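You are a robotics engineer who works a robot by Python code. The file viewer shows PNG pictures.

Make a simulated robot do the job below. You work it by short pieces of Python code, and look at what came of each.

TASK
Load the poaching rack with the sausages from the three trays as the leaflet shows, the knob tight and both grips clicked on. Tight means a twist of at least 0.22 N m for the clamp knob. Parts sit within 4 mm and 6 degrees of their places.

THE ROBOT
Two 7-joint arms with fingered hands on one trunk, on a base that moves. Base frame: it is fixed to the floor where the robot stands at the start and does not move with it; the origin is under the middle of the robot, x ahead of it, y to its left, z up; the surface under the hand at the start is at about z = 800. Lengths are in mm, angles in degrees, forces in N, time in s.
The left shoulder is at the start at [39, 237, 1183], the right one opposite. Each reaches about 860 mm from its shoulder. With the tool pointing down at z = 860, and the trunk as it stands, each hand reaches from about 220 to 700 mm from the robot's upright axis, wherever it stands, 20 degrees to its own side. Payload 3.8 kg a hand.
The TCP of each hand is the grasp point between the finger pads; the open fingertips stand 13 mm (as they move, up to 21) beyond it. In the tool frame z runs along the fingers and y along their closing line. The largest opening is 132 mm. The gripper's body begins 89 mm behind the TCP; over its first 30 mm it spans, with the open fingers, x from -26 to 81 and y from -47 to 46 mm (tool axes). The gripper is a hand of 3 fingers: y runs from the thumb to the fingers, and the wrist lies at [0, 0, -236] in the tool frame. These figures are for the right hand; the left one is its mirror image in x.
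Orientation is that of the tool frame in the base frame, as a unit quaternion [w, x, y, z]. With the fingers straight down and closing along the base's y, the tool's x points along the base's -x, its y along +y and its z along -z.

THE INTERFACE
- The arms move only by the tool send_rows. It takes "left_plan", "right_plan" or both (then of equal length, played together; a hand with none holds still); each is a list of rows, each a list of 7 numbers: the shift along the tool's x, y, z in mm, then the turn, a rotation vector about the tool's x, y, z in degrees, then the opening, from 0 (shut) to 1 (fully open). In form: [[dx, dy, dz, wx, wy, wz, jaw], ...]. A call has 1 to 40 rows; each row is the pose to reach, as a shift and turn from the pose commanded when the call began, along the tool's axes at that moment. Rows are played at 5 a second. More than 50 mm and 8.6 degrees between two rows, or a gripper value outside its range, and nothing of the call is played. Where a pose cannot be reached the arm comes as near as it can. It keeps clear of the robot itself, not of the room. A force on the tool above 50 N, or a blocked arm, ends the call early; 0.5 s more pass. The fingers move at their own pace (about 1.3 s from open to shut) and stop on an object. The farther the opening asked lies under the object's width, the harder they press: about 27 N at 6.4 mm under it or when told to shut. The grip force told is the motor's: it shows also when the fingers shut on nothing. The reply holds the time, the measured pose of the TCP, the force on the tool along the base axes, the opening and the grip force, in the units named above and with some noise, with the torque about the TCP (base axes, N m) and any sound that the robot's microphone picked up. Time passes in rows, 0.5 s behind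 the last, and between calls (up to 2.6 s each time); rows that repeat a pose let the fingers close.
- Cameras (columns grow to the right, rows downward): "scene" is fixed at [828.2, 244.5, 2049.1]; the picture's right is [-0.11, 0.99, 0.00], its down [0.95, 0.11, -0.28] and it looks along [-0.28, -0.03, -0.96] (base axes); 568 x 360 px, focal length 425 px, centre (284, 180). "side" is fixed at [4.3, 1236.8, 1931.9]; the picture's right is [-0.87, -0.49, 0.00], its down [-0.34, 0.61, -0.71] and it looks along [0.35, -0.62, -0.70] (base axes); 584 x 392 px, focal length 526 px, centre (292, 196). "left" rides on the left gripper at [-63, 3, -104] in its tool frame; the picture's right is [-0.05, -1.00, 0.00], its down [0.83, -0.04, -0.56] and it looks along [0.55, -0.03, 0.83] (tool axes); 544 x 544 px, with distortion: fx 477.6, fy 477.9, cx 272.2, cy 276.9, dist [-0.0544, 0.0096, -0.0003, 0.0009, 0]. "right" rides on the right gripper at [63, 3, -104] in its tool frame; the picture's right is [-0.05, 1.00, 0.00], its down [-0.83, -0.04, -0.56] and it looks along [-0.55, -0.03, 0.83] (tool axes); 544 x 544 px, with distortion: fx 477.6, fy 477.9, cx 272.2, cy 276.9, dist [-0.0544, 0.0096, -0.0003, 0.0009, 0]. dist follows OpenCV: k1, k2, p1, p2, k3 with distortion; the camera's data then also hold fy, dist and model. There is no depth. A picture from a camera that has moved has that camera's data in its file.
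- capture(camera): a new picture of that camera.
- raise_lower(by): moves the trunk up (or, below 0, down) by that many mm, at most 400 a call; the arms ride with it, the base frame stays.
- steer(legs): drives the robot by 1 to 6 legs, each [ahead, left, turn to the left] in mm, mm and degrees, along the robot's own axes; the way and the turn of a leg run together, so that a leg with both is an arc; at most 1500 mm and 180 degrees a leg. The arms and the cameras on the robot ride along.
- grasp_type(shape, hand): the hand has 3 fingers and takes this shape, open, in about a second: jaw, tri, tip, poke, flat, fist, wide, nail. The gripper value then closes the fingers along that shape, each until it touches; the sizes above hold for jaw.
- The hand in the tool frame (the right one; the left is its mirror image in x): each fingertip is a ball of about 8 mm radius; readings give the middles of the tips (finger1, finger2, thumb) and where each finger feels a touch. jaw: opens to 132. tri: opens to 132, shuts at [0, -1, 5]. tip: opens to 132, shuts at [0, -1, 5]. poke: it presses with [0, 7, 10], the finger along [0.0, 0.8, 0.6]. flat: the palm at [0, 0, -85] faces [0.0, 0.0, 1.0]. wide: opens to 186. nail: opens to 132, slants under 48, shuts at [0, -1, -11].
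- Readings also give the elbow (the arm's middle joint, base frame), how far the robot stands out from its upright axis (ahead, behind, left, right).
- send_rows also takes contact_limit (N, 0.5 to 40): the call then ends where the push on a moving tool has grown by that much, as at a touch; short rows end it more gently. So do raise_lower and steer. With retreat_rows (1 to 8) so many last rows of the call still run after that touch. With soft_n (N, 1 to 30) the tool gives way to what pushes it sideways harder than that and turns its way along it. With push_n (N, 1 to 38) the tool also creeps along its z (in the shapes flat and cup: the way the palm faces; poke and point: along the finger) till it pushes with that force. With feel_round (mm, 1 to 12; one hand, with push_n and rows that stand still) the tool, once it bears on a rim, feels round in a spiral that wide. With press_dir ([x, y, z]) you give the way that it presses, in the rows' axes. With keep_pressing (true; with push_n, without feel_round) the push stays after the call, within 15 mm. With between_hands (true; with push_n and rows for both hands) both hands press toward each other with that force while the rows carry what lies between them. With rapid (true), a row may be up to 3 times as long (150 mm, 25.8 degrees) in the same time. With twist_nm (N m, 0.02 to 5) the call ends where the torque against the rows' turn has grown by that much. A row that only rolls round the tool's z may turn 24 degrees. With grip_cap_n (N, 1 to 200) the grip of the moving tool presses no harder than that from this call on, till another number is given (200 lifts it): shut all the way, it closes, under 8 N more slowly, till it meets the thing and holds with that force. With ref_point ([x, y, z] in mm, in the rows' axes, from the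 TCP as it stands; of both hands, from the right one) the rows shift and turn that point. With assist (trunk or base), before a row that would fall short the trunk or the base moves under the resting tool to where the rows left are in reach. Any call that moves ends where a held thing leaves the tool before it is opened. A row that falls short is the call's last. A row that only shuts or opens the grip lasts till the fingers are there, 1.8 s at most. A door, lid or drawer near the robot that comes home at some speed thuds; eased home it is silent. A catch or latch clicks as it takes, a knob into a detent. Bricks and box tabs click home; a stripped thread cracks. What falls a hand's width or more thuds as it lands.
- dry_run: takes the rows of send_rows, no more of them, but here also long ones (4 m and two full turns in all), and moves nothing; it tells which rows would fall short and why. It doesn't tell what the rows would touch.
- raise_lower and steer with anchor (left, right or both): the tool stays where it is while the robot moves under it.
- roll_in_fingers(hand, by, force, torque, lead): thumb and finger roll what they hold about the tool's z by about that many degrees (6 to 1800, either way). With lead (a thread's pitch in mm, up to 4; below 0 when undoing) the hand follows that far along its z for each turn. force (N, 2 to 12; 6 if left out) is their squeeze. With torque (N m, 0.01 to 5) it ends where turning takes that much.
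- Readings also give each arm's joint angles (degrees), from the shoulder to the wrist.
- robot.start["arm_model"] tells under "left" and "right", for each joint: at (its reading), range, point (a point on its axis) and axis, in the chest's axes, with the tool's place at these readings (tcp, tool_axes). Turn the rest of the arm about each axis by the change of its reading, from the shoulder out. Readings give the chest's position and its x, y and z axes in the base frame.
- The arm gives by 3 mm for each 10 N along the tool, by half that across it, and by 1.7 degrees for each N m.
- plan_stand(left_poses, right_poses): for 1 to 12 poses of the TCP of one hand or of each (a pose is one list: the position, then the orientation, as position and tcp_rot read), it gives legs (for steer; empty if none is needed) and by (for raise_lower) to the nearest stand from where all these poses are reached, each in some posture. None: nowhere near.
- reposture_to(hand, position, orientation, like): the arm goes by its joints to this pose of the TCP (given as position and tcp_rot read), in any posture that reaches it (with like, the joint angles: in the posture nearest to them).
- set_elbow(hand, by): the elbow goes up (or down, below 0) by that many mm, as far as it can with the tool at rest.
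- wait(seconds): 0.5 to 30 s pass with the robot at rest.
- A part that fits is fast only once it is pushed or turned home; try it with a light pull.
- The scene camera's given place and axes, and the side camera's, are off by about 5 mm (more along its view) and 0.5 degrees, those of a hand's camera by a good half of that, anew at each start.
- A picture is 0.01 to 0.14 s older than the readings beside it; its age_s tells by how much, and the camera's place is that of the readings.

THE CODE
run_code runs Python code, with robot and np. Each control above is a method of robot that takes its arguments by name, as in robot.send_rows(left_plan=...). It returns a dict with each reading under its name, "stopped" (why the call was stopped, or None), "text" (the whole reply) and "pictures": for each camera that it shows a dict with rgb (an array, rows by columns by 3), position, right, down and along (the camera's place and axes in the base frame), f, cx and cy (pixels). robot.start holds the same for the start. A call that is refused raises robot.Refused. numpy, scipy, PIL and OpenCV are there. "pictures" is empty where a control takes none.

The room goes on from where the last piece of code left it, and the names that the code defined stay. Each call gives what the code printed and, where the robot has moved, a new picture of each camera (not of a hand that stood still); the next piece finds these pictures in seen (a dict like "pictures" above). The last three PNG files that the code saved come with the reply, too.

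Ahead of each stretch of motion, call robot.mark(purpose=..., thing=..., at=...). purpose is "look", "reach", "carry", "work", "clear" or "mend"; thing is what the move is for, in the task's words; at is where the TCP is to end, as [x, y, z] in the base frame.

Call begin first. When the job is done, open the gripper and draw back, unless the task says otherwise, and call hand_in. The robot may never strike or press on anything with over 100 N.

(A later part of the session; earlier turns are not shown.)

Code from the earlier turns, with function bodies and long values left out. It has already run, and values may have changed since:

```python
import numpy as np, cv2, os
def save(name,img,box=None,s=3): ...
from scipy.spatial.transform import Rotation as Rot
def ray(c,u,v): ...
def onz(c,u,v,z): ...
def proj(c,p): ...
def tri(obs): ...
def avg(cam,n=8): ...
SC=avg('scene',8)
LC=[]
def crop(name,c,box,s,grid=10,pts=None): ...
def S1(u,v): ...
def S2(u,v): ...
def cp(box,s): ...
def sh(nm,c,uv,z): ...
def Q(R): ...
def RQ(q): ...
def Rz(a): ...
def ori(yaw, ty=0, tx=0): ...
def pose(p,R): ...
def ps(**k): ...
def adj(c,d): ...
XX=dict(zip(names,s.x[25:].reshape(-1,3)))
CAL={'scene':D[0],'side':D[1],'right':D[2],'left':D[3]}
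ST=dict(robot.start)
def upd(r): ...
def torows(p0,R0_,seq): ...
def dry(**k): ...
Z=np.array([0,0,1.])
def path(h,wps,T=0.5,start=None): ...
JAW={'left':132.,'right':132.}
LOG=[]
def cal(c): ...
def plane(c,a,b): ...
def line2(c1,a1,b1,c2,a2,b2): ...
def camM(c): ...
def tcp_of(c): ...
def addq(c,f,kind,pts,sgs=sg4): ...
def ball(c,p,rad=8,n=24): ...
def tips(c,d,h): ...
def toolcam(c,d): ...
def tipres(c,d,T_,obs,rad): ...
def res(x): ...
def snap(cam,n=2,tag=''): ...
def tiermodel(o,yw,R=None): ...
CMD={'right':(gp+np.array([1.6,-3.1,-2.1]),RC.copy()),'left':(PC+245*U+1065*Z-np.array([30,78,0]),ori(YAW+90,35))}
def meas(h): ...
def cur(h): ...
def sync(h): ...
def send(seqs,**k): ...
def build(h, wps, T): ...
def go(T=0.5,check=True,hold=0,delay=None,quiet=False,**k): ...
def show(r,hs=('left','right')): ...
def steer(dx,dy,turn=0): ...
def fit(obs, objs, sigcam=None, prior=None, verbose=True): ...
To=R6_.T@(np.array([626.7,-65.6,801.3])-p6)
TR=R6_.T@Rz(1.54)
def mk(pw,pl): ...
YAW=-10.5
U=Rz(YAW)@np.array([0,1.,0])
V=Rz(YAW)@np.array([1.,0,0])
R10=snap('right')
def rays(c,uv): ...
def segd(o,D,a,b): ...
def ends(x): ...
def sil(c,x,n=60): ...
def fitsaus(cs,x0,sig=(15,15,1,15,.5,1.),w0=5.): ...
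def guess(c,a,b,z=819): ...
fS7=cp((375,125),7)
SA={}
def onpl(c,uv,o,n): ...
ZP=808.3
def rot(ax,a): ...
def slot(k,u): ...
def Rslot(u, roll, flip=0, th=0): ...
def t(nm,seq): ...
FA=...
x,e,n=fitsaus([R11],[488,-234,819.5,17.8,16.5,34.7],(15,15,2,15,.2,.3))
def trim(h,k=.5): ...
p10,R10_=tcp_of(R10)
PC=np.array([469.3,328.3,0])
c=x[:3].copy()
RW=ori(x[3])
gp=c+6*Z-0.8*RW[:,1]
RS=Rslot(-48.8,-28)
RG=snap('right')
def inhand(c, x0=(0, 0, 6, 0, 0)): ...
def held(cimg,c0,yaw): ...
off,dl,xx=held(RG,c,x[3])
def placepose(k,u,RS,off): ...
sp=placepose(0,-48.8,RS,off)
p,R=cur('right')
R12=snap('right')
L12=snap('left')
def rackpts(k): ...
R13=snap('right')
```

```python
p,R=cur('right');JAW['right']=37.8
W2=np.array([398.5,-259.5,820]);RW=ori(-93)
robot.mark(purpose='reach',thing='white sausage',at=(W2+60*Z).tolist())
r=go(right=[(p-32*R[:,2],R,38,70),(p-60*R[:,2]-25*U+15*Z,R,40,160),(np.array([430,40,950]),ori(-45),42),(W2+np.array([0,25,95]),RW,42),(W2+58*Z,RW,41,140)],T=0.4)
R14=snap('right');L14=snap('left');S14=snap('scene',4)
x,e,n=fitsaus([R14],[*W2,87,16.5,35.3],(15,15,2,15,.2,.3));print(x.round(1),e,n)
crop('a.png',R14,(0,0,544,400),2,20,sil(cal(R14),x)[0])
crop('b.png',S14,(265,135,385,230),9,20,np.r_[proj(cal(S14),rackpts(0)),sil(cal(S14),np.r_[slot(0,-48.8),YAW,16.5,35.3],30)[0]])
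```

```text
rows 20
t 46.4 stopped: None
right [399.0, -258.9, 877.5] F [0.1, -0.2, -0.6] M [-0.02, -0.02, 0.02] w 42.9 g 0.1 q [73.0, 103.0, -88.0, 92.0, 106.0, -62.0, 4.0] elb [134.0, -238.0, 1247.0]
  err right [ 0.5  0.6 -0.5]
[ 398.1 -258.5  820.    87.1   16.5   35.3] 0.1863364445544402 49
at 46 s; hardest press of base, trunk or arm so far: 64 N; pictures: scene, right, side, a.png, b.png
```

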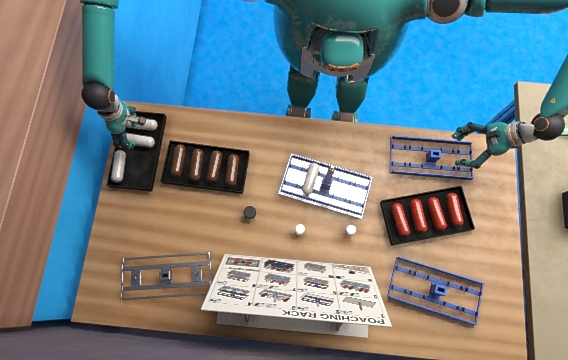

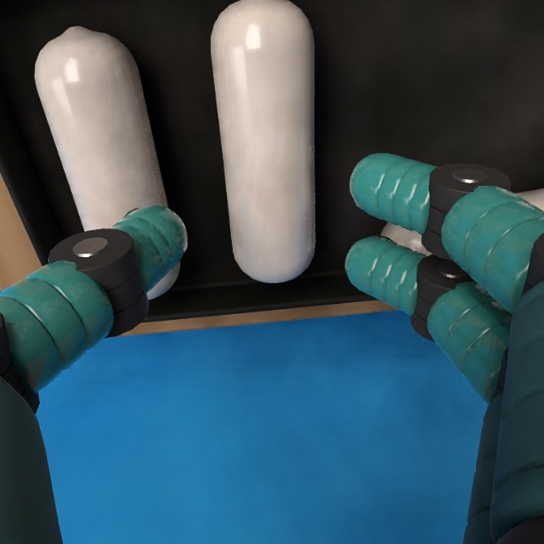

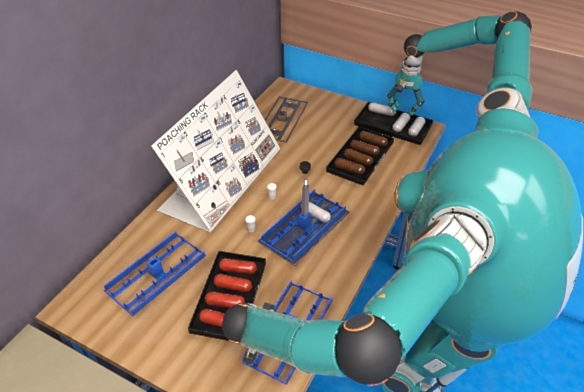

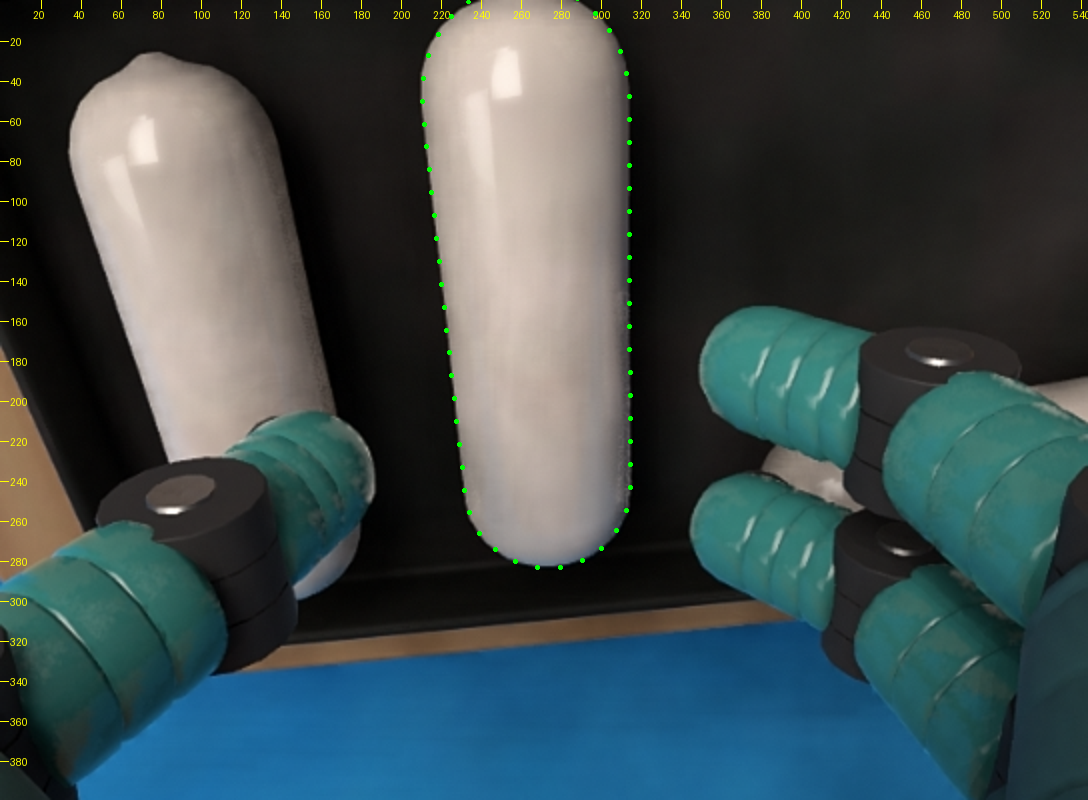

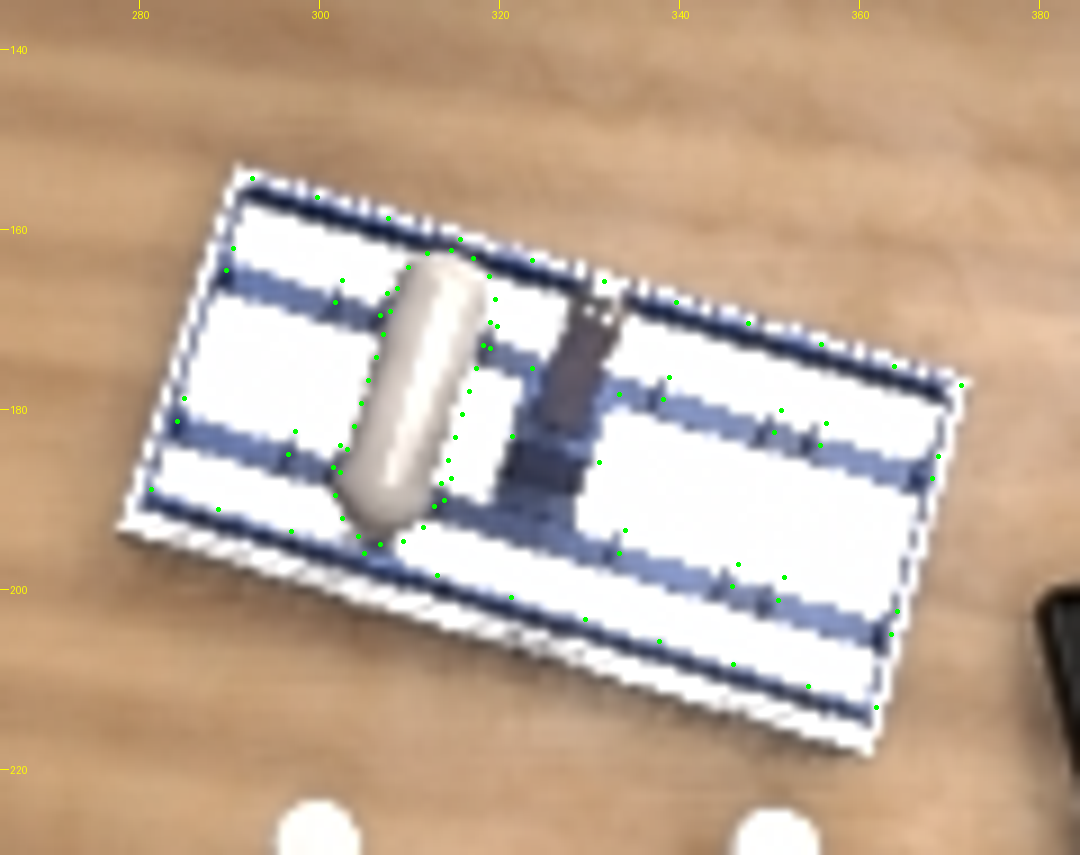

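```python
def handsph(h,w):
    t=max(w,0)/2+8.3;S_=[]
    J=np.array([[t,5,8.5],[t+11.7-(t-23)*.17,-14,9.5],[49.5+(t-23)*.45,-44,10.5],[30,-92,12]])
    for x_,sg in((12,1),(-12,1),(0,-1)):
        for a,b in zip(J[:-1],J[1:]):
            for f_ in np.linspace(0,1,5): q=a+(b-a)*f_;S_.append([x_,sg*q[0],q[1],q[2]])
    S_+=[[0,y_,z_,28] for y_ in(-19,0,19) for z_ in(-113,-130)]+[[70,3,-113,19],[45,3,-113,10],[-45,5,-126,18],[0,0,-170,40],[0,0,-200,40],[0,0,-236,47]]
    S_=np.array(S_,float)
    if h=='left':S_[:,0]*=-1
    return S_
OB={}
def box(nm,c,half,R=np.eye(3)): OB[nm]=('b',np.array(c,float),np.array(half,float),R)
def cap(nm,x): OB[nm]=('c',*ends(np.array(x,float)),x[4])
def tierob(nm,o,yw):
    R=Rz(yw);box(nm+' hub',o+23.5*Z,(12,14.65,23.5),R)
    for sv in(-1,1):
        box(nm+' wall%d'%sv,o+R@[sv*56.8,0,10.3],(1.5,123,10.3),R);box(nm+' rail%d'%sv,o+R@[sv*28,0,1.5],(6,123,1.5),R)
        for u in(-121.7,-83.5,-68,-29.7,29.7,68,83.5,121.7): box(nm+' pin%d_%d'%(sv,u),o+R@[sv*27.5,u,9.5],(5,1.7,9.5),R)
def rmob(pre): [OB.pop(k) for k in list(OB) if k.startswith(pre)]
def rackob(n):
    box('post',PC+897*Z,(4.8,9,95),Rz(YAW));box('plate',PC+804.5*Z,(67,129,3.8),Rz(YAW))
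    for k in range(n): tierob('T%d'%k,PC+(ZP+47*k)*Z,YAW)
box('table',(600,280,701),(340,630,100));box('counter',(300,-692,1030),(900,300,107))
Rl=Rz(1.8)@rot([0,1,0],30);box('leaflet',np.mean(LC,0)-[4,3,6],(3,212,152),Rl)
for nm_,k in(('grip1','g1'),('grip2','g2')): box(nm_,np.r_[XX[k][:2],822],(13,13,21))
box('knob',np.r_[XX['knob'][:2],815],(17,17,14))
tierob('tA',np.r_[FA['A'][:2],801],FA['A'][5]);tierob('tB',np.r_[FA['B'][:2],801],FA['B'][5])
def tray(nm,cs):
    for i in range(4):
        a,b=np.array(cs[i]),np.array(cs[(i+1)%4]);d=b-a;m=(a+b)/2;cen=np.mean(cs,0);m=m+1.5*(cen-m)/np.linalg.norm(cen-m);box(nm+str(i),np.r_[m[:2],810],(np.linalg.norm(d[:2])/2,1.5,10),Rz(np.degrees(np.arctan2(d[1],d[0]))))
tray('wtray',[XX[k] for k in('wt1','wt2','wt3','wt4')]);tray('btray',[XX['btNL'],XX['btNR'],XX['btFR'],XX['btFR']+XX['btNL']-XX['btNR']])
RT=[onz(cal(SC),*fS7(*q),819.5) for q in((37,533),(605,426),(700,728),(113,845))];tray('rtray',RT)
for k in('W1','W3','B1','B2','B3','B4','R1','R2','R3','R4'):
    x_=SA[k].copy()
    if k[0]!='R' and k!='B4': x_[:2]-=[1.8,1.5]
    if k=='B4': x_[:2]+=[1.5,2]
    x_[2]=820;x_[5]=35.3;SA[k]=x_;cap(k,x_)
rackob(1);cap('s0RI',np.r_[slot(0,-48.8),YAW,16.5,35.3])
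def sdf(o,P_):
    if o[0]=='b':
        q=np.abs((P_-o[1])@o[3])-o[2];return np.linalg.norm(np.maximum(q,0),axis=1)+np.minimum(q.max(1),0)
    a,b=o[1],o[2];t_=np.clip((P_-a)@(b-a)/((b-a)@(b-a)),0,1);return np.linalg.norm(P_-a-t_[:,None]*(b-a),axis=1)-o[3]
def sload(off,dl=(1,0,0)): return np.array([[*(np.array(off)+np.array(dl)*t_),16.5] for t_ in np.linspace(-35.3,35.3,11)])
def clear(h,wps,load=None,wmin=30,T=.5,thr=8,skip=()):
    seq=[(*cur(h),JAW[h]/132)]+build(h,wps,T);best={}
    for i in range(len(seq)-1):
        for f_ in(.33,.66,1):
            p=seq[i][0]+(seq[i+1][0]-seq[i][0])*f_;R=seq[i][1]@Rot.from_rotvec(f_*Rot.from_matrix(seq[i][1].T@seq[i+1][1]).as_rotvec()).as_matrix()
            w=(seq[i][2]+(seq[i+1][2]-seq[i][2])*f_)*132
            for nm_,S_ in(('hand',handsph(h,max(w+1.5,wmin))),('load',load)):
                if S_ is None: continue
                P_=p+S_[:,:3]@R.T
                for k,o in OB.items():
                    if any(k.startswith(s_) for s_ in skip): continue
                    d=(sdf(o,P_)-S_[:,3]).min()
                    if d<best.get((nm_,k),(thr,))[0]: best[(nm_,k)]=(round(float(d),1),i+1)
    print('clear',len(seq)-1,'rows',sorted([(v[0],k[0],k[1],v[1]) for k,v in best.items()])[:10]);return min([v[0] for v in best.values()]+[thr])
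def reach(**k):
    seqs={h:build(h,w,.5) for h,w in k.items()};n=max(len(s_) for s_ in seqs.values())
    for h in seqs: seqs[h]=(seqs[h]+[seqs[h][-1]]*(n-len(seqs[h])))[::-1][::int(np.ceil(n/40))][::-1]
    t_=dry(**seqs)['text'];t_=t_.split('\n')[0][:400];print(t_);return 'every row' in t_
trim('right')
c=x[:3].copy();RW=ori(-180+x[3]);gp=c+5*Z+1.5*RW[:,1]
pick=[(gp+25*Z,RW,41,90),(gp,RW,41,60),('grip',0,2)]
clear('right',pick,T=.3)
RS=Rslot(48.8,30,-180);off=np.array([0,.3,5]);sp=placepose(0,48.8+1.2,RS,off)
def carryLI(k,sp,RS,p,R,mid):
    zz=max(935,sp[2]+75)
    return [(p+55*Z,R,0,130),mid,(PC-92*V-40*U+zz*Z,ori(-175),0),(PC-88*V+85*U+zz*Z,rot(V,-12)@ori(YAW-180),0),(sp+40*U+70*Z,RS,0,150),(sp+32*Z,RS,0,110)]
car=carryLI(0,sp,RS,gp,RW,(np.array([400,20,930]),ori(-135),0))
fin=[(sp+5*Z,RS,0,25),('grip',35.5,2)]
clear('right',pick+car+fin,sload(off),skip=('wtray','W1','table'));reach(right=pick+car+fin)
```

```text
clear 8 rows [(-1.0, 'hand', 'W1', 6)]
clear 43 rows [(0.7, 'load', 'T0 pin-1_68', 41), (0.7, 'load', 'T0 pin1_68', 41), (2.4, 'hand', 'plate', 42), (2.9, 'load', 'T0 pin-1_29', 43), (2.9, 'load', 'T0 pin1_29', 43), (3.5, 'hand', 'T0 hub', 43), (3.9, 'load', 'T0 wall-1', 43), (3.9, 'load', 'T0 wall1', 43), (5.0, 'load', 'T0 rail-1', 43), (5.0, 'load', 'T0 rail1', 43)]
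right hand would fall short: row 17 (row 17: the arm is stretched; short by 12.0 mm and 1.0 degrees; another posture of the arm reaches the last pose; with assist the robot looks for a place from which the rows are in reach)
at 46 s; hardest press of base, trunk or arm so far: 64 N; pictures: scene, side
```

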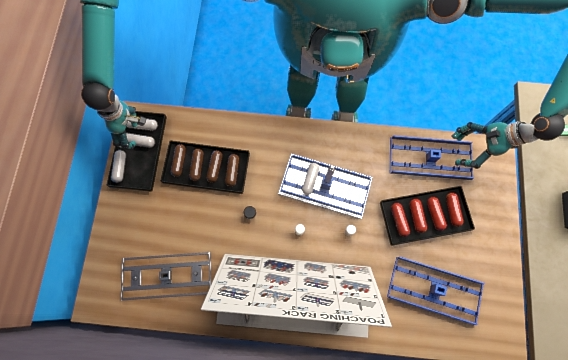

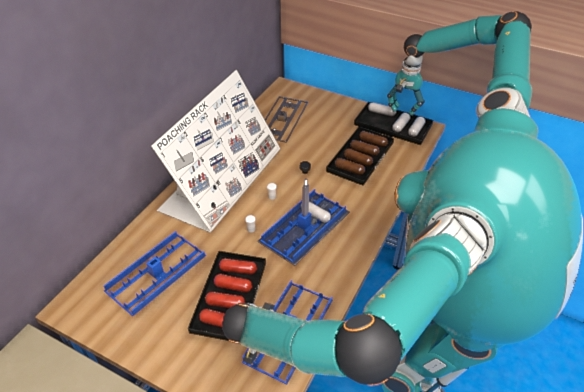

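```python
TH=8
RW=ori(-180+x[3],TH)@rot([1,0,0],7);print(RW[:,2],RW[:,1])
gp=c-5*RW[:,2]+1.0*RW[:,1]
pick=[(gp-25*RW[:,2],RW,41,90),(gp,RW,41,60),('grip',0,2)]
a=clear('right',pick,T=.3)
RW2=ori(-180+x[3],TH)@rot([1,0,0],-7);gp2=c-5*RW2[:,2]+1.0*RW2[:,1];pick2=[(gp2-25*RW2[:,2],RW2,41,90),(gp2,RW2,41,60),('grip',0,2)]
b=clear('right',pick2,T=.3)
if b>a: RW,gp,pick=RW2,gp2,pick2
RS=Rslot(48.8,30,-180,TH);off=np.array([0,.3,5]);sp=placepose(0,48.8+1.2,RS,off);dl=RS.T@V
def carryLI(k,sp,RS,p,R,mid):
    zz=max(925,sp[2]+70)
    return [(p+55*Z,R,0,130),mid,(PC-92*V-40*U+zz*Z,ori(-175,TH),0),(PC-85*V+72*U+zz*Z,rot(V,-18)@ori(YAW-180,TH),0),(sp+14*U-12*V+62*Z,RS,0,150),(sp+32*Z,RS,0,110)]
car=carryLI(0,sp,RS,gp,RW,(np.array([400,20,930]),ori(-135,TH),0));fin=[(sp+5*Z,RS,0,25),('grip',35.5,2)]
clear('right',pick+car+fin,sload(off,dl),skip=('wtray','W1','table'));ok=reach(right=pick+car+fin)
```

```text
[-0.11484848  0.14402583 -0.98288676] [ 0.99216141 -0.03242337 -0.12068332]
clear 8 rows [(1.8, 'hand', 'W1', 6), (5.1, 'hand', 'table', 6)]
clear 8 rows [(-5.5, 'hand', 'W1', 6), (7.1, 'hand', 'table', 6)]
clear 42 rows [(0.7, 'load', 'T0 pin-1_68', 40), (0.7, 'load', 'T0 pin1_68', 40), (2.4, 'hand', 'plate', 41), (2.5, 'hand', 'T0 hub', 41), (2.9, 'load', 'T0 pin-1_29', 42), (2.9, 'load', 'T0 pin1_29', 42), (3.9, 'load', 'T0 wall-1', 42), (3.9, 'load', 'T0 wall1', 42), (5.0, 'load', 'T0 rail-1', 40), (5.0, 'load', 'T0 rail1', 40)]
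right hand would fall short: row 13, 14, 15, 16, 17, 18, 19, 20 (row 13: joint 6, 7 at its end (1 is at the shoulder); short by 46.0 mm and 7.0 degrees; another posture of the arm reaches the last pose; with assist the robot looks for a place from which the rows are in reach)
at 46 s; hardest press of base, trunk or arm so far: 64 N; pictures: scene, side
```

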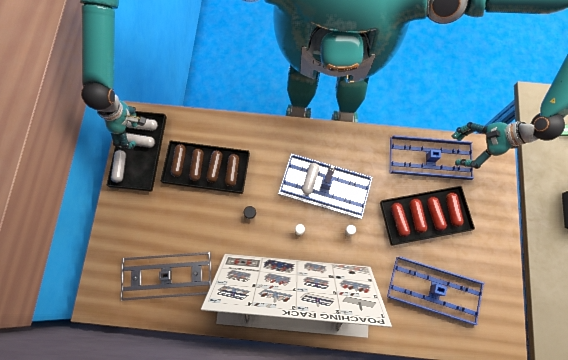

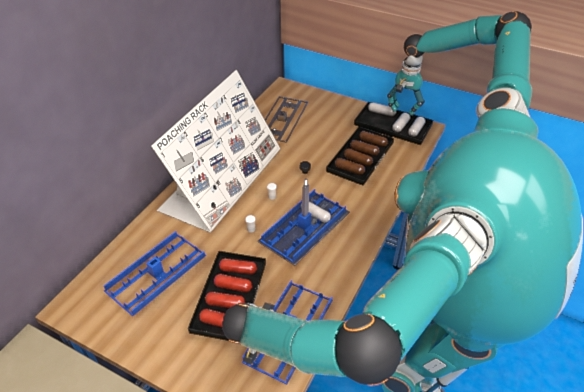

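```python
def carryLI(sp,RS,p,R,mid,y1=-160,y2=-178,r2=-16,vv=88):
    zz=max(915,sp[2]+65)
    return [(p+55*Z,R,0,130),mid,(PC-(vv+8)*V-40*U+zz*Z,ori(y1),0),(PC-vv*V+74*U+zz*Z,rot(V,r2)@ori(y2),0),(sp+12*U-10*V+58*Z,RS,0,150),(sp+32*Z,RS,0,110)]
for TH in(0,4,8):
  for y2,r2 in((-178,-16),(-170,-10)):
    RW=ori(-180+x[3],TH)@rot([1,0,0],7);gp=c-5*RW[:,2]+1.0*RW[:,1];pick=[(gp-25*RW[:,2],RW,41,90),(gp,RW,41,60),('grip',0,2)]
    RS=Rslot(48.8,29,-180,TH);sp=placepose(0,48.8+1.2,RS,off);dl=RS.T@V
    car=carryLI(sp,RS,gp,RW,(np.array([400,20,925]),ori(-130),0),y2=y2,r2=r2);fin=[(sp+5*Z,RS,0,25),('grip',35.5,2)]
    print(TH,y2,r2);clear('right',pick+car,sload(off,dl),skip=('wtray','W1','table'),thr=20);ok=reach(right=pick+car+fin)
```

```text
0 -178 -16
clear 35 rows [(11.4, 'hand', 'W3', 7), (11.7, 'hand', 'post', 35), (13.3, 'hand', 'T0 hub', 35), (19.1, 'load', 'T0 hub', 35), (19.9, 'load', 'T0 pin-1_68', 35), (19.9, 'load', 'T0 pin1_68', 35)]
every row is in reach
0 -170 -10
clear 35 rows [(11.4, 'hand', 'W3', 7), (11.7, 'hand', 'post', 35), (13.3, 'hand', 'T0 hub', 35), (19.1, 'load', 'T0 hub', 35), (19.9, 'load', 'T0 pin-1_68', 35), (19.9, 'load', 'T0 pin1_68', 35)]
every row is in reach
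4 -178 -16
clear 35 rows [(10.3, 'hand', 'W3', 7), (11.6, 'hand', 'post', 35), (12.5, 'hand', 'T0 hub', 35), (19.1, 'load', 'T0 hub', 35), (19.9, 'load', 'T0 pin-1_68', 35), (19.9, 'load', 'T0 pin1_68', 35)]
every row is in reach
4 -170 -10
clear 35 rows [(10.3, 'hand', 'W3', 7), (11.6, 'hand', 'post', 35), (12.5, 'hand', 'T0 hub', 35), (19.1, 'load', 'T0 hub', 35), (19.9, 'load', 'T0 pin-1_68', 35), (19.9, 'load', 'T0 pin1_68', 35)]
every row is in reach
8 -178 -16
clear 35 rows [(9.2, 'hand', 'W3', 7), (11.5, 'hand', 'post', 35), (11.7, 'hand', 'T0 hub', 35), (19.1, 'load', 'T0 hub', 35), (19.9, 'load', 'T0 pin-1_68', 35), (19.9, 'load', 'T0 pin1_68', 35)]
every row is in reach
8 -170 -10
clear 35 rows [(9.2, 'hand', 'W3', 7), (11.5, 'hand', 'post', 35), (11.7, 'hand', 'T0 hub', 35), (19.1, 'load', 'T0 hub', 35), (19.9, 'load', 'T0 pin-1_68', 35), (19.9, 'load', 'T0 pin1_68', 35)]
every row is in reach
at 46 s; hardest press of base, trunk or arm so far: 64 N; pictures: scene, side
```

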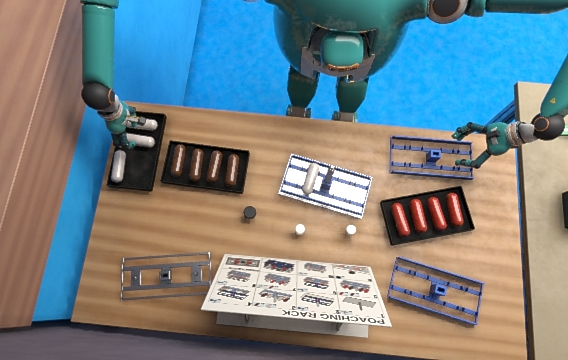

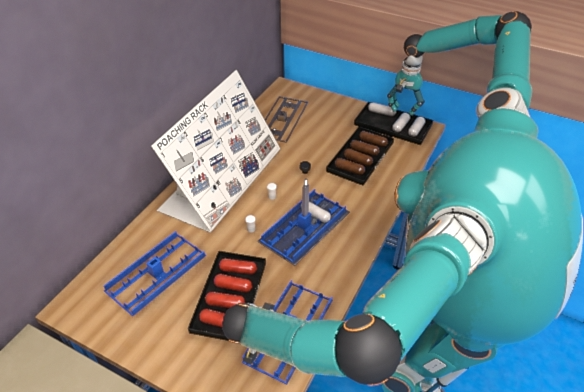

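```python
TH=4
RW=ori(-180+x[3],TH)@rot([1,0,0],7);gp=c-5*RW[:,2]+1.0*RW[:,1];pick=[(gp-25*RW[:,2],RW,41,90),(gp,RW,41,60),('grip',0,2)]
robot.mark(purpose='reach',thing='white sausage',at=gp.tolist())
r=go(right=pick,T=.3,grip_cap_n=12);RG=snap('right');off,dl,xx=held(RG,c,x[3])
assert not r['stopped'] and 27<r['right_width']<34 and abs(off[0])<5
RS=Rslot(48.8,29,-180,TH);sp=placepose(0,48.8+1.2,RS,off)
robot.mark(purpose='carry',thing='white sausage',at=sp.tolist())
r=go(right=carryLI(sp,RS,*cur('right'),(np.array([400,20,925]),ori(-130),0),y2=-174,r2=-14))
R15=snap('right')
crop('a.png',R15,(0,0,544,544),2,20,proj(cal(R15),rackpts(0)))
```

```text
rows 8
t 49.3 stopped: None
right [401.3, -257.5, 824.8] F [0.3, -0.5, -0.2] M [-0.01, -0.03, -0.01] w 29.3 g 12.0 q [70.0, 92.0, -92.0, 78.0, 113.0, -64.0, -4.0] elb [177.0, -224.0, 1212.0]
   left_mean force : [0.53, 0.15, -0.15]
   right_mean force : [-0.18, -0.21, 0.34]
   right_touch : [[11.2, 15.9, 6.3], [-11.5, 15.9, 4.8], [-0.2, -16.4, 3.4]]
  err right [ 1.6  1.4 -0. ]
held [ 398.2 -258.2  821.    87.4   16.5   35.3] 0.16 43 tool [-0.8 -0.6  4.2] [0.998 0.002 0.07 ]
rows 25
t 54.9 stopped: None
right [482.6, 379.6, 864.6] F [0.4, -0.5, -0.7] M [-0.05, 0.01, -0.01] w 28.5 g 12.1 q [109.0, -8.0, -106.0, 40.0, 106.0, -95.0, 165.0] elb [337.0, 257.0, 1167.0]
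   right_touch : [[11.1, 16.0, 6.1], [-12.2, 16.1, 5.1], [0.8, -17.0, 3.0]]
  err right [3.4 0.8 0.8]
at 55 s; hardest press of base, trunk or arm so far: 64 N; pictures: scene, right, side, a.png
```

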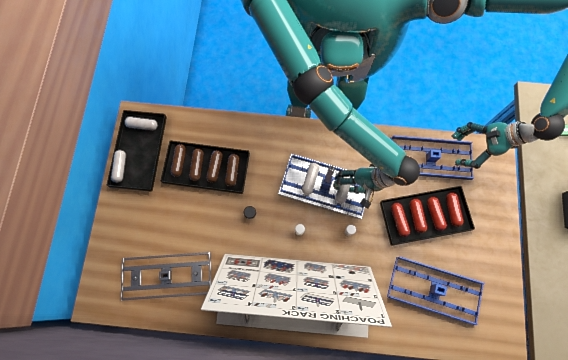

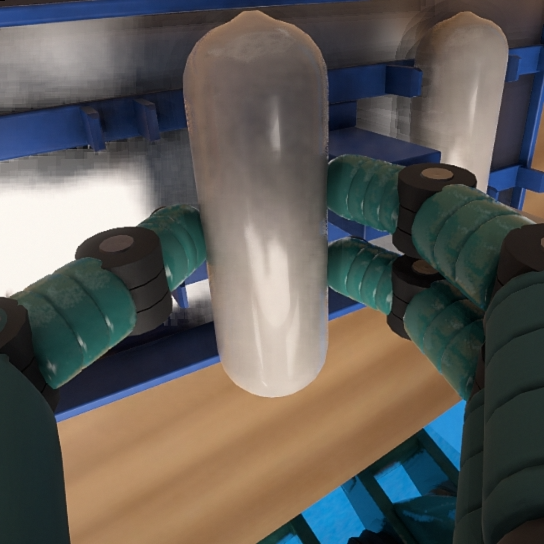

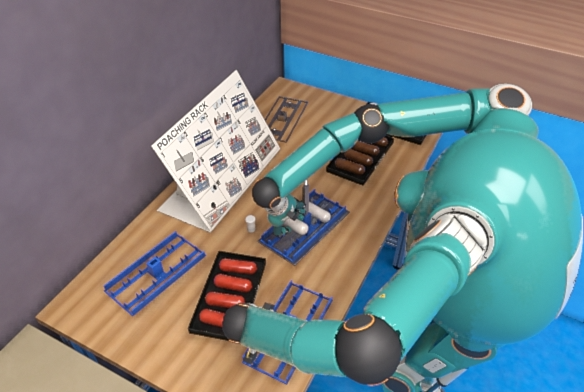

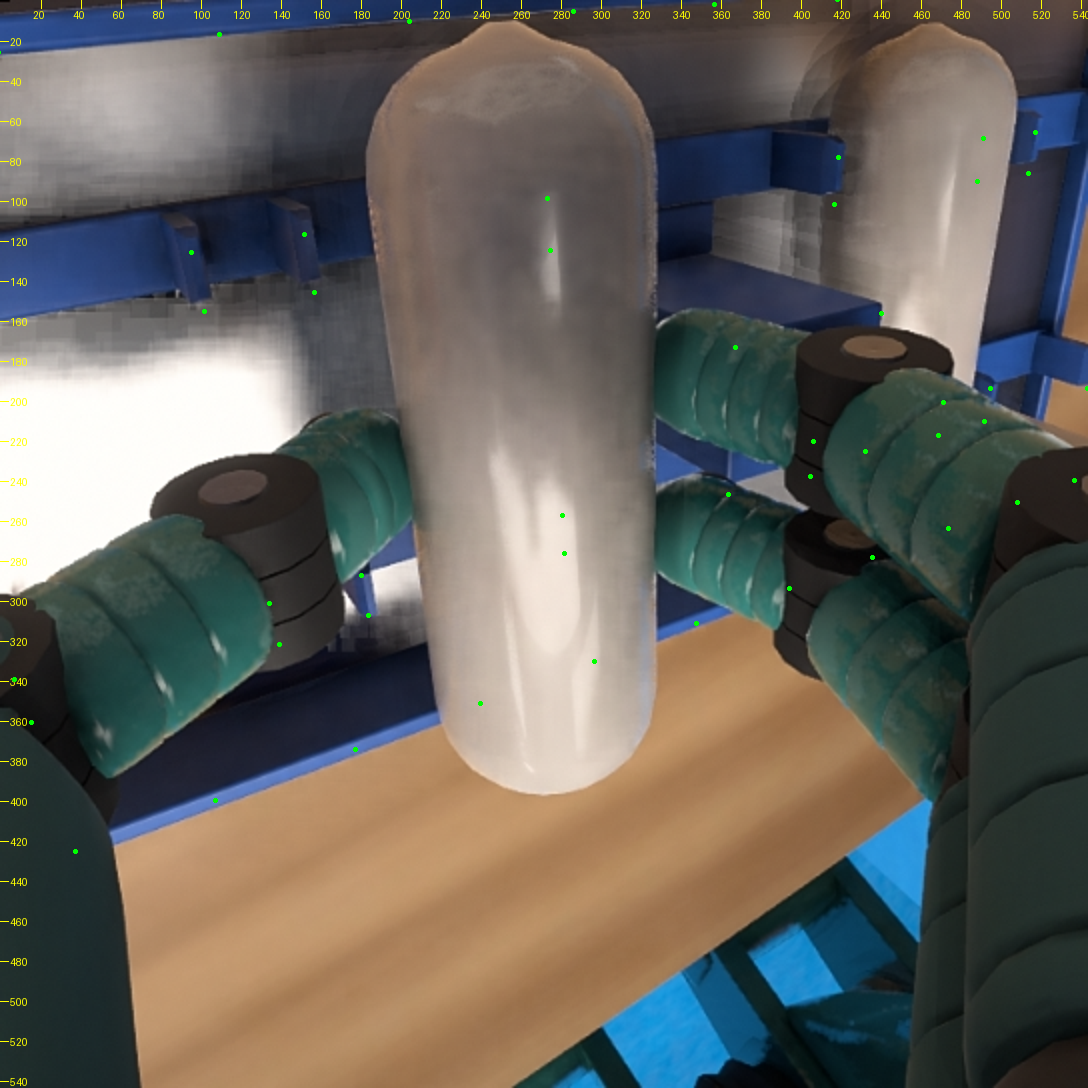

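```python
trim('right',.7)
r=go(right=[(sp+1.5*V+4.5*Z,RS,0,25),('grip',35,2)],T=0.2,contact_limit=5)
R16=snap('right')
crop('a.png',R16,(0,0,544,544),2,20,np.r_[proj(cal(R16),rackpts(0)),sil(cal(R16),np.r_[slot(0,48.8),YAW,16.5,35.3])[0]])
```

```text
rows 9
t 57.3 stopped: None
right [478.9, 379.0, 838.2] F [0.2, 0.0, 0.4] M [-0.04, 0.0, 0.01] w 33.5 g 0.0 q [105.0, -10.0, -107.0, 37.0, 104.0, -94.0, 164.0] elb [335.0, 261.0, 1148.0]
   left_mean force : [0.14, 0.33, 0.53]
   right_mean force : [0.41, -0.33, 0.59]
  err right [-1.8  0.4  1.9]
at 57 s; hardest press of base, trunk or arm so far: 64 N; pictures: scene, right, side, a.png
```

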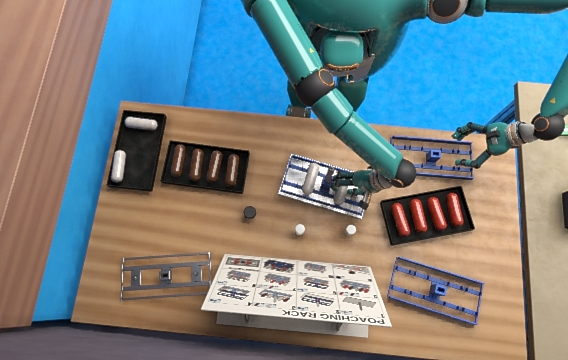

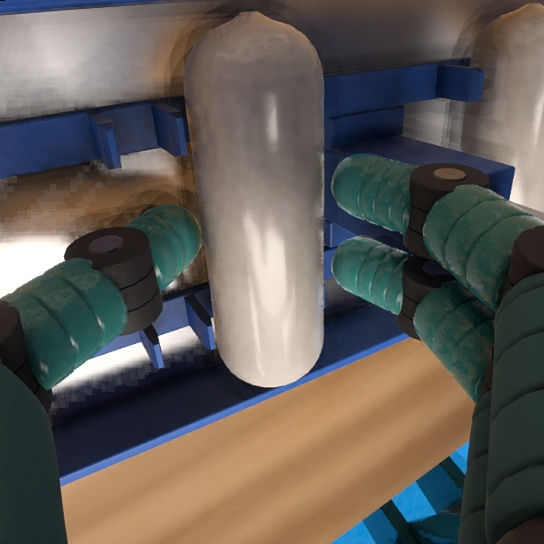

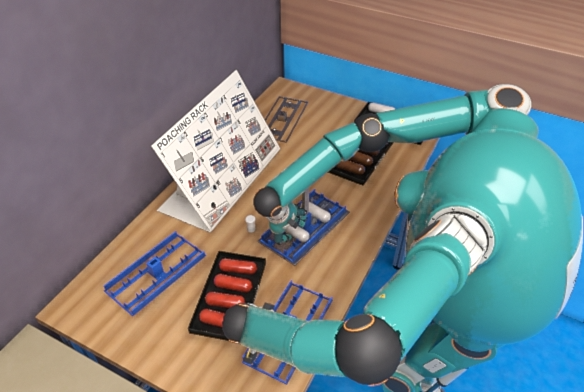

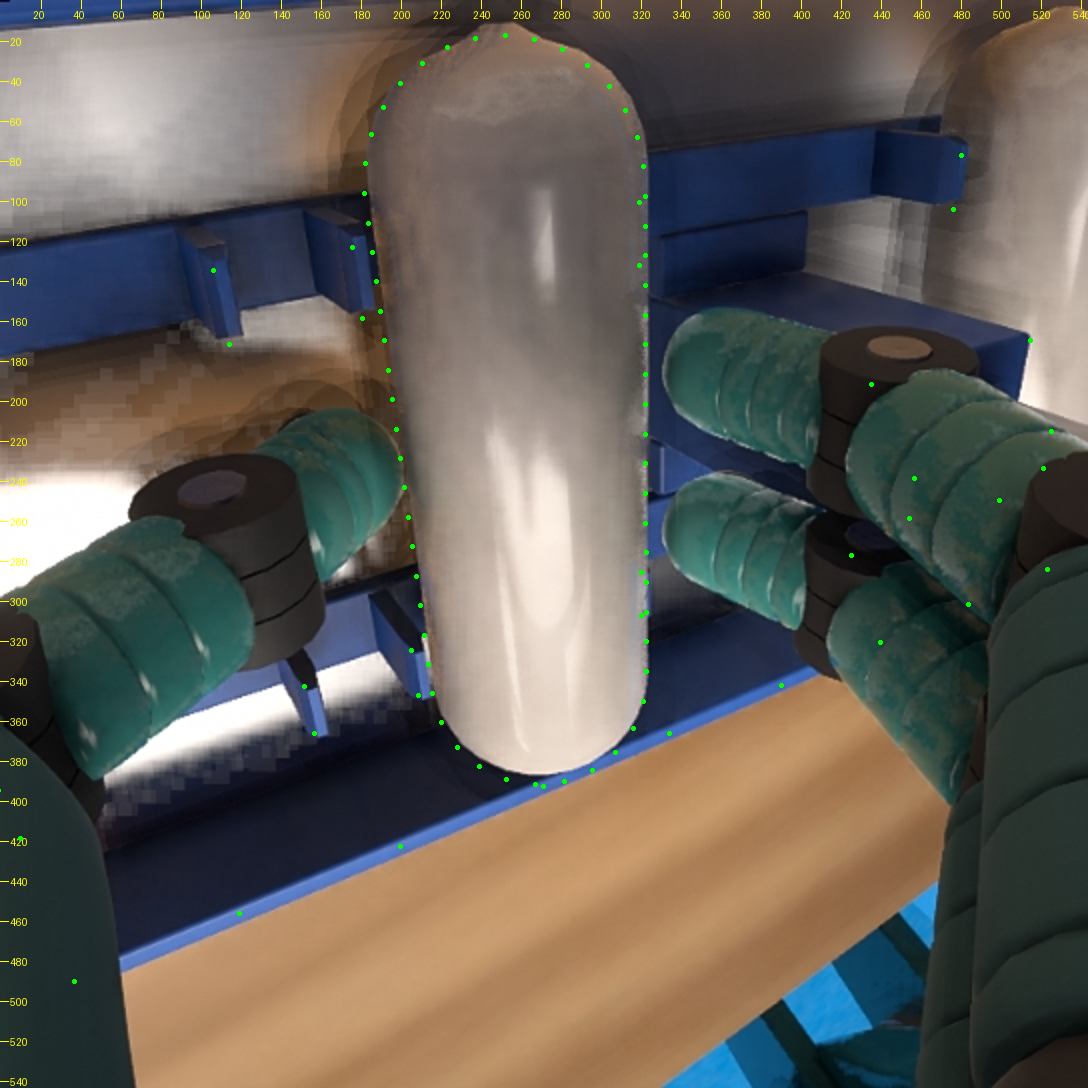

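```python
cap('s0LI',np.r_[slot(0,48.8),YAW,16.5,35.3])
def grasp_plan(h,key,x,yaw,th=0,rolls=range(-14,15,2),ws=(39,41,44),dz=5):
    best=None;c=np.array(x[:3],float);cap(key,np.r_[c,x[3],16.5,35.3])
    near={k:o for k,o in OB.items() if k!='table' and sdf(o,c[None])[0]<90}
    for ro in rolls:
        R=ori(yaw,th)@rot([1,0,0],ro)
        for w in ws:
            S_=handsph(h,w+1.5)[:45]
            for sh in np.arange(-3,3.1,1):
                g=c-dz*R[:,2]+sh*R[:,1];P_=np.concatenate([g-t_*R[:,2]+S_[:,:3]@R.T for t_ in(0,8,16)]);rr=np.tile(S_[:,3],3)
                m=min([(sdf(o,P_)-rr).min() for o in near.values()]+[(P_[:,2]-rr).min()-803])
                sc=min(m,4)-.03*abs(ro)-.15*abs(sh)
                if best is None or sc>best[0]: best=(sc,m,ro,w,sh,g,R)
    print('grasp',key,'clear %.1f roll %d open %d shift %d'%best[1:5]);return best[5],best[6],best[3]
def look(h,key,x0):
    ci=snap(h);x,e,n=fitsaus([ci],[*x0[:2],820.3,x0[3],16.5,35.3],(8,8,1.5,8,.15,.2),w0=6);print(key,'seen',x.round(1),round(e,2),n,'shift',(x[:2]-x0[:2]).round(1));
    crop('look.png',ci,(0,0,544,400),1.5,20,sil(cal(ci),x)[0]);return x,n
g,RW,w=grasp_plan('right','B4',SA['B4'],SA['B4'][3]-180)
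p,R=cur('right');zz=915
wp=[(p-24*R[:,2],R,39,60),(p+14*U-15*V+62*Z,R,39,140),(PC-62*V+70*U+zz*Z,rot(V,-14)@ori(-176),w),(PC-70*V-40*U+zz*Z,ori(-165),w),(g+np.array([-10,50,85]),RW,w),(g-52*RW[:,2],RW,w,140)]
clear('right',wp,T=.4,thr=15);ok=reach(right=wp)
if ok:
    robot.mark(purpose='reach',thing='brown sausage',at=g.tolist())
    r=go(right=wp,T=.4);x,n=look('right','B4',SA['B4'])
```

```text
grasp B4 clear -3.0 roll -2 open 39 shift 0
clear 19 rows [(0.3, 'hand', 's0LI', 1), (2.0, 'hand', 'T0 hub', 1), (3.1, 'hand', 'plate', 1), (8.0, 'hand', 'post', 1), (10.4, 'hand', 'table', 1), (11.9, 'hand', 'T0 pin1_83', 1), (12.0, 'hand', 'T0 pin1_68', 1), (12.4, 'hand', 'T0 pin1_29', 1), (13.0, 'hand', 'T0 rail1', 1), (13.4, 'hand', 'T0 pin-1_29', 1)]
every row is in reach
rows 19
t 61.5 stopped: None
right [457.4, 44.3, 877.4] F [0.1, -0.4, -0.1] M [-0.01, 0.01, -0.02] w 37.8 g 0.0 q [104.0, 72.0, -108.0, 112.0, 94.0, -63.0, 147.0] elb [292.0, -146.0, 1258.0]
  err right [-2.1 -0.3  0.4]
B4 seen [458.2  43.3 820.1   1.1  16.4  35.3] 0.32 53 shift [-1.4  0.6]
at 62 s; hardest press of base, trunk or arm so far: 64 N; pictures: scene, right, side, look.png
```

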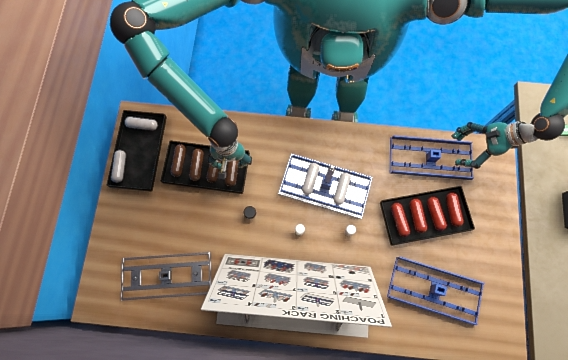

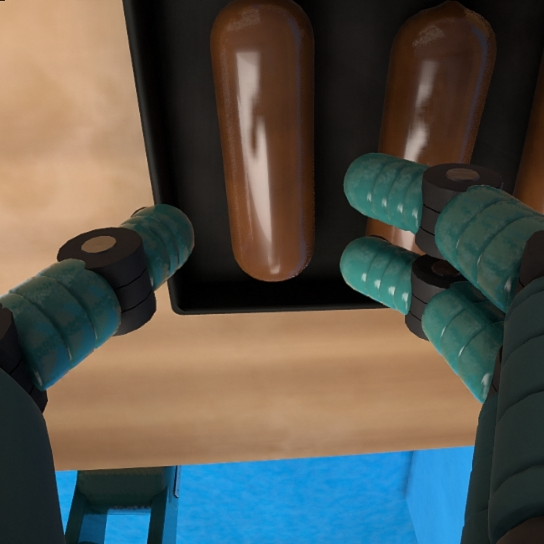

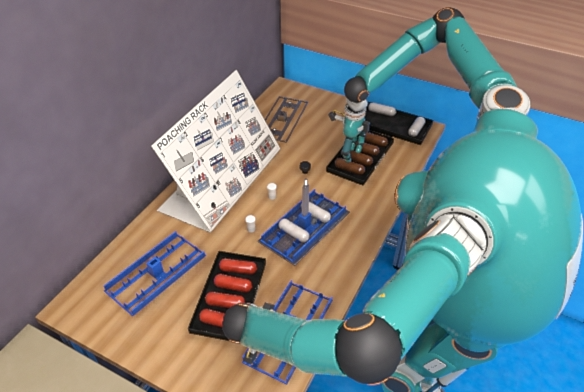

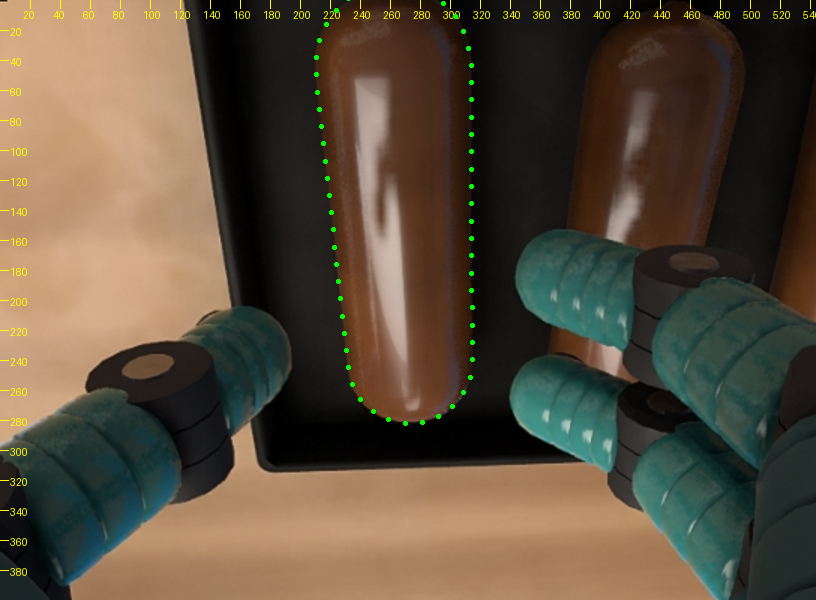

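```python
ci=LOG[-1];cc=cal(ci)
x3,e,n=fitsaus([ci],np.r_[SA['B3'][:2],820.3,SA['B3'][3],16.5,35.3],(8,8,.5,3,.1,.2));print(x3.round(1),e,n)
for q in((123,0),(152,200),(171,310),(400,308)): print('outer',onz(cc,*q,820).round(1))
crop('a.png',ci,(100,0,260,330),4,20)
print(OB['btray3'],ST['right_fingertips'])
```

```text
[453.  -12.4 820.3  -2.7  16.5  35.3] 0.29538300084392066 32
outer [508.4  85.4 820. ]
outer [442.5  87.2 820. ]
outer [390.6  87.7 820. ]
outer [386.  -12.6 820. ]
('b', array([457.47616433,  80.47901954, 810.        ]), array([66.24489277,  1.5       , 10.        ]), array([[-0.99985961, -0.01675604,  0.        ],
       [ 0.01675604, -0.99985961,  0.        ],
       [ 0.        ,  0.        ,  1.        ]])) [[12.2, 28.6, 7.0], [-12.2, 26.9, 5.7], [-0.2, -28.3, 4.4]]
at 62 s; hardest press of base, trunk or arm so far: 64 N; pictures: a.png
```

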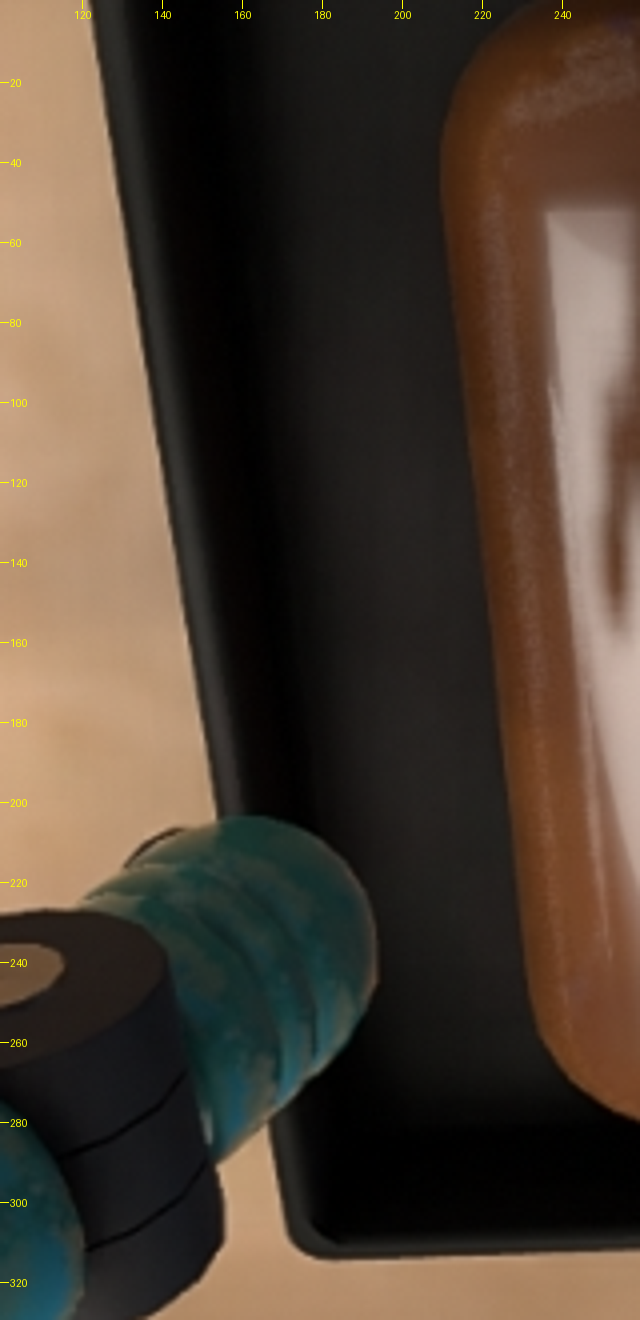

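```python
def grow(cs,d):
    cs=np.array(cs);m=cs.mean(0);out=[]
    for i in range(4):
        a=cs[i]-cs[(i+1)%4];b=cs[i]-cs[i-1];out.append(cs[i]+d*(a/np.linalg.norm(a)+b/np.linalg.norm(b)))
    return out
tray('btray',grow([XX['btNL']+[0,2,0],XX['btNR'],XX['btFR'],XX['btFR']+XX['btNL']-XX['btNR']+[0,2,0]],2.3))
SA['B3']=x3;cap('B3',x3)
trim('right',.6)
g,RW,w=grasp_plan('right','B4',x,x[3]-180,ws=(37.5,))
pick=[(g-22*RW[:,2],RW,39,80),(g,RW,39,45),('grip',0,2)]
robot.mark(purpose='reach',thing='brown sausage',at=g.tolist())
r=go(right=pick,T=.3,grip_cap_n=12);RG=snap('right');off,dl,xx=held(RG,x[:3],x[3]);OB.pop('B4')
assert not r['stopped'] and 27<r['right_width']<34 and abs(off[0])<5
p,R=cur('right')
RS=Rslot(102.6,10,-180,0);sp=placepose(0,102.6+.7,RS,off);zz=915
car=[(p+55*Z,R,0,130),(PC-96*V-40*U+zz*Z,ori(-165),0),(PC-85*V+70*U+zz*Z,ori(-172),0),(sp-10*V+62*Z,RS,0,170),(sp+32*Z,RS,0,110)];fin=[(sp+3.5*Z,RS,0,25),('grip',36,2)]
clear('right',car+fin,sload(off,dl),thr=15,skip=('btray','B3','table'));ok=reach(right=car+fin)
```

```text
grasp B4 clear -0.0 roll -4 open 37 shift 0
rows 9
t 64.2 stopped: None
right [457.5, 44.2, 825.0] F [0.1, 0.5, 0.5] M [-0.06, 0.02, 0.03] w 30.3 g 11.7 q [98.0, 68.0, -109.0, 110.0, 88.0, -59.0, 150.0] elb [311.0, -139.0, 1227.0]
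   left_mean force : [0.01, 0.0, 0.33]
   right_mean force : [0.04, 0.44, 0.51]
   right_touch : [[11.1, 17.6, 4.5], [-12.0, 17.3, 3.7], [-0.9, -15.5, 4.6]]
  err right [-0.7  0.6 -0.1]
held [459.5  43.8 819.8   1.4  16.5  35.3] 0.23 50 tool [2.  0.4 3.9] [ 1.    -0.002 -0.001]
clear 26 rows [(0.6, 'load', 'T0 pin1_121', 24), (0.7, 'load', 'T0 pin-1_121', 24), (2.0, 'load', 'T0 pin-1_83', 26), (2.1, 'load', 'T0 pin1_83', 24), (2.5, 'hand', 'T0 pin-1_83', 25), (3.5, 'load', 'T0 rail-1', 26), (3.5, 'load', 'T0 rail1', 24), (3.6, 'hand', 's0LI', 26), (3.6, 'load', 'T0 wall-1', 24), (3.6, 'load', 'T0 wall1', 24)]
every row is in reach
at 64 s; hardest press of base, trunk or arm so far: 64 N; pictures: scene, right, side
```

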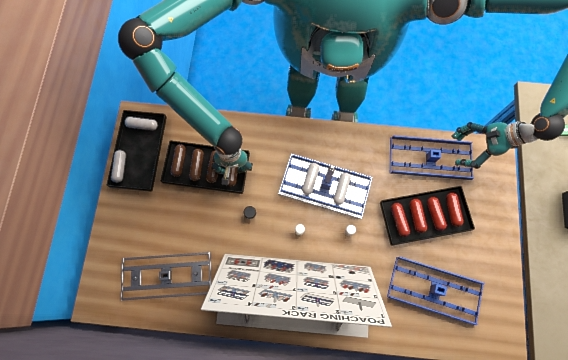

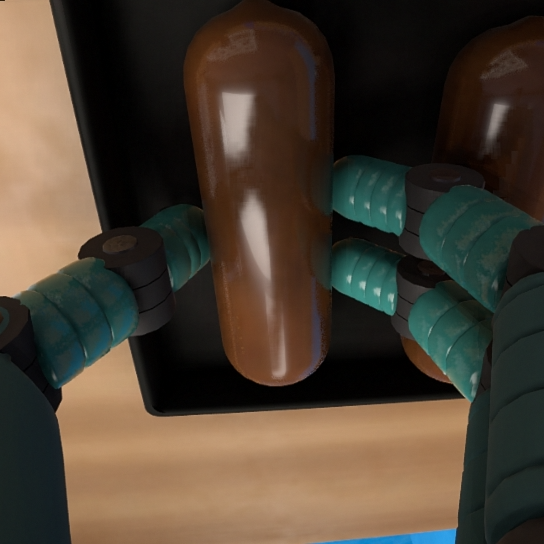

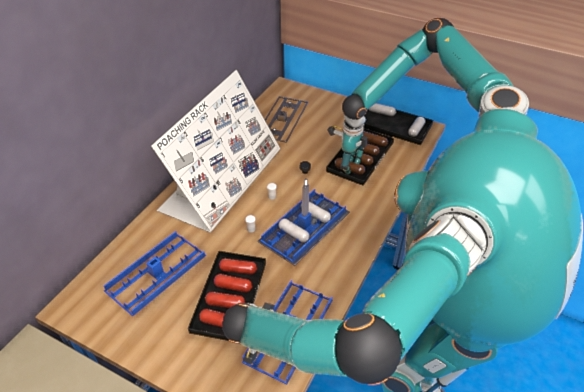

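```python
robot.mark(purpose='carry',thing='brown sausage',at=sp.tolist())
r=go(right=car)
def over(h,k,nm='a.png',u=None):
    ci=snap(h);pts=proj(cal(ci),rackpts(k))
    if u is not None: pts=np.r_[pts,sil(cal(ci),np.r_[slot(k,u),YAW,16.5,35.3])[0]]
    crop(nm,ci,(0,0,544,470),2,20,pts);return ci
ci=over('right',0)
```

```text
rows 18
t 68.2 stopped: None
right [488.3, 431.3, 863.6] F [0.6, -0.1, -1.6] M [-0.05, -0.01, 0.0] w 29.9 g 12.3 q [111.0, -1.0, -105.0, 48.0, 114.0, -78.0, 167.0] elb [355.0, 226.0, 1195.0]
   right_touch : [[10.2, 17.2, 4.0], [-12.0, 17.7, 4.1], [0.0, -16.0, 4.0]]
  err right [2.  0.  0.1]
at 68 s; hardest press of base, trunk or arm so far: 64 N; pictures: scene, right, side, a.png
```

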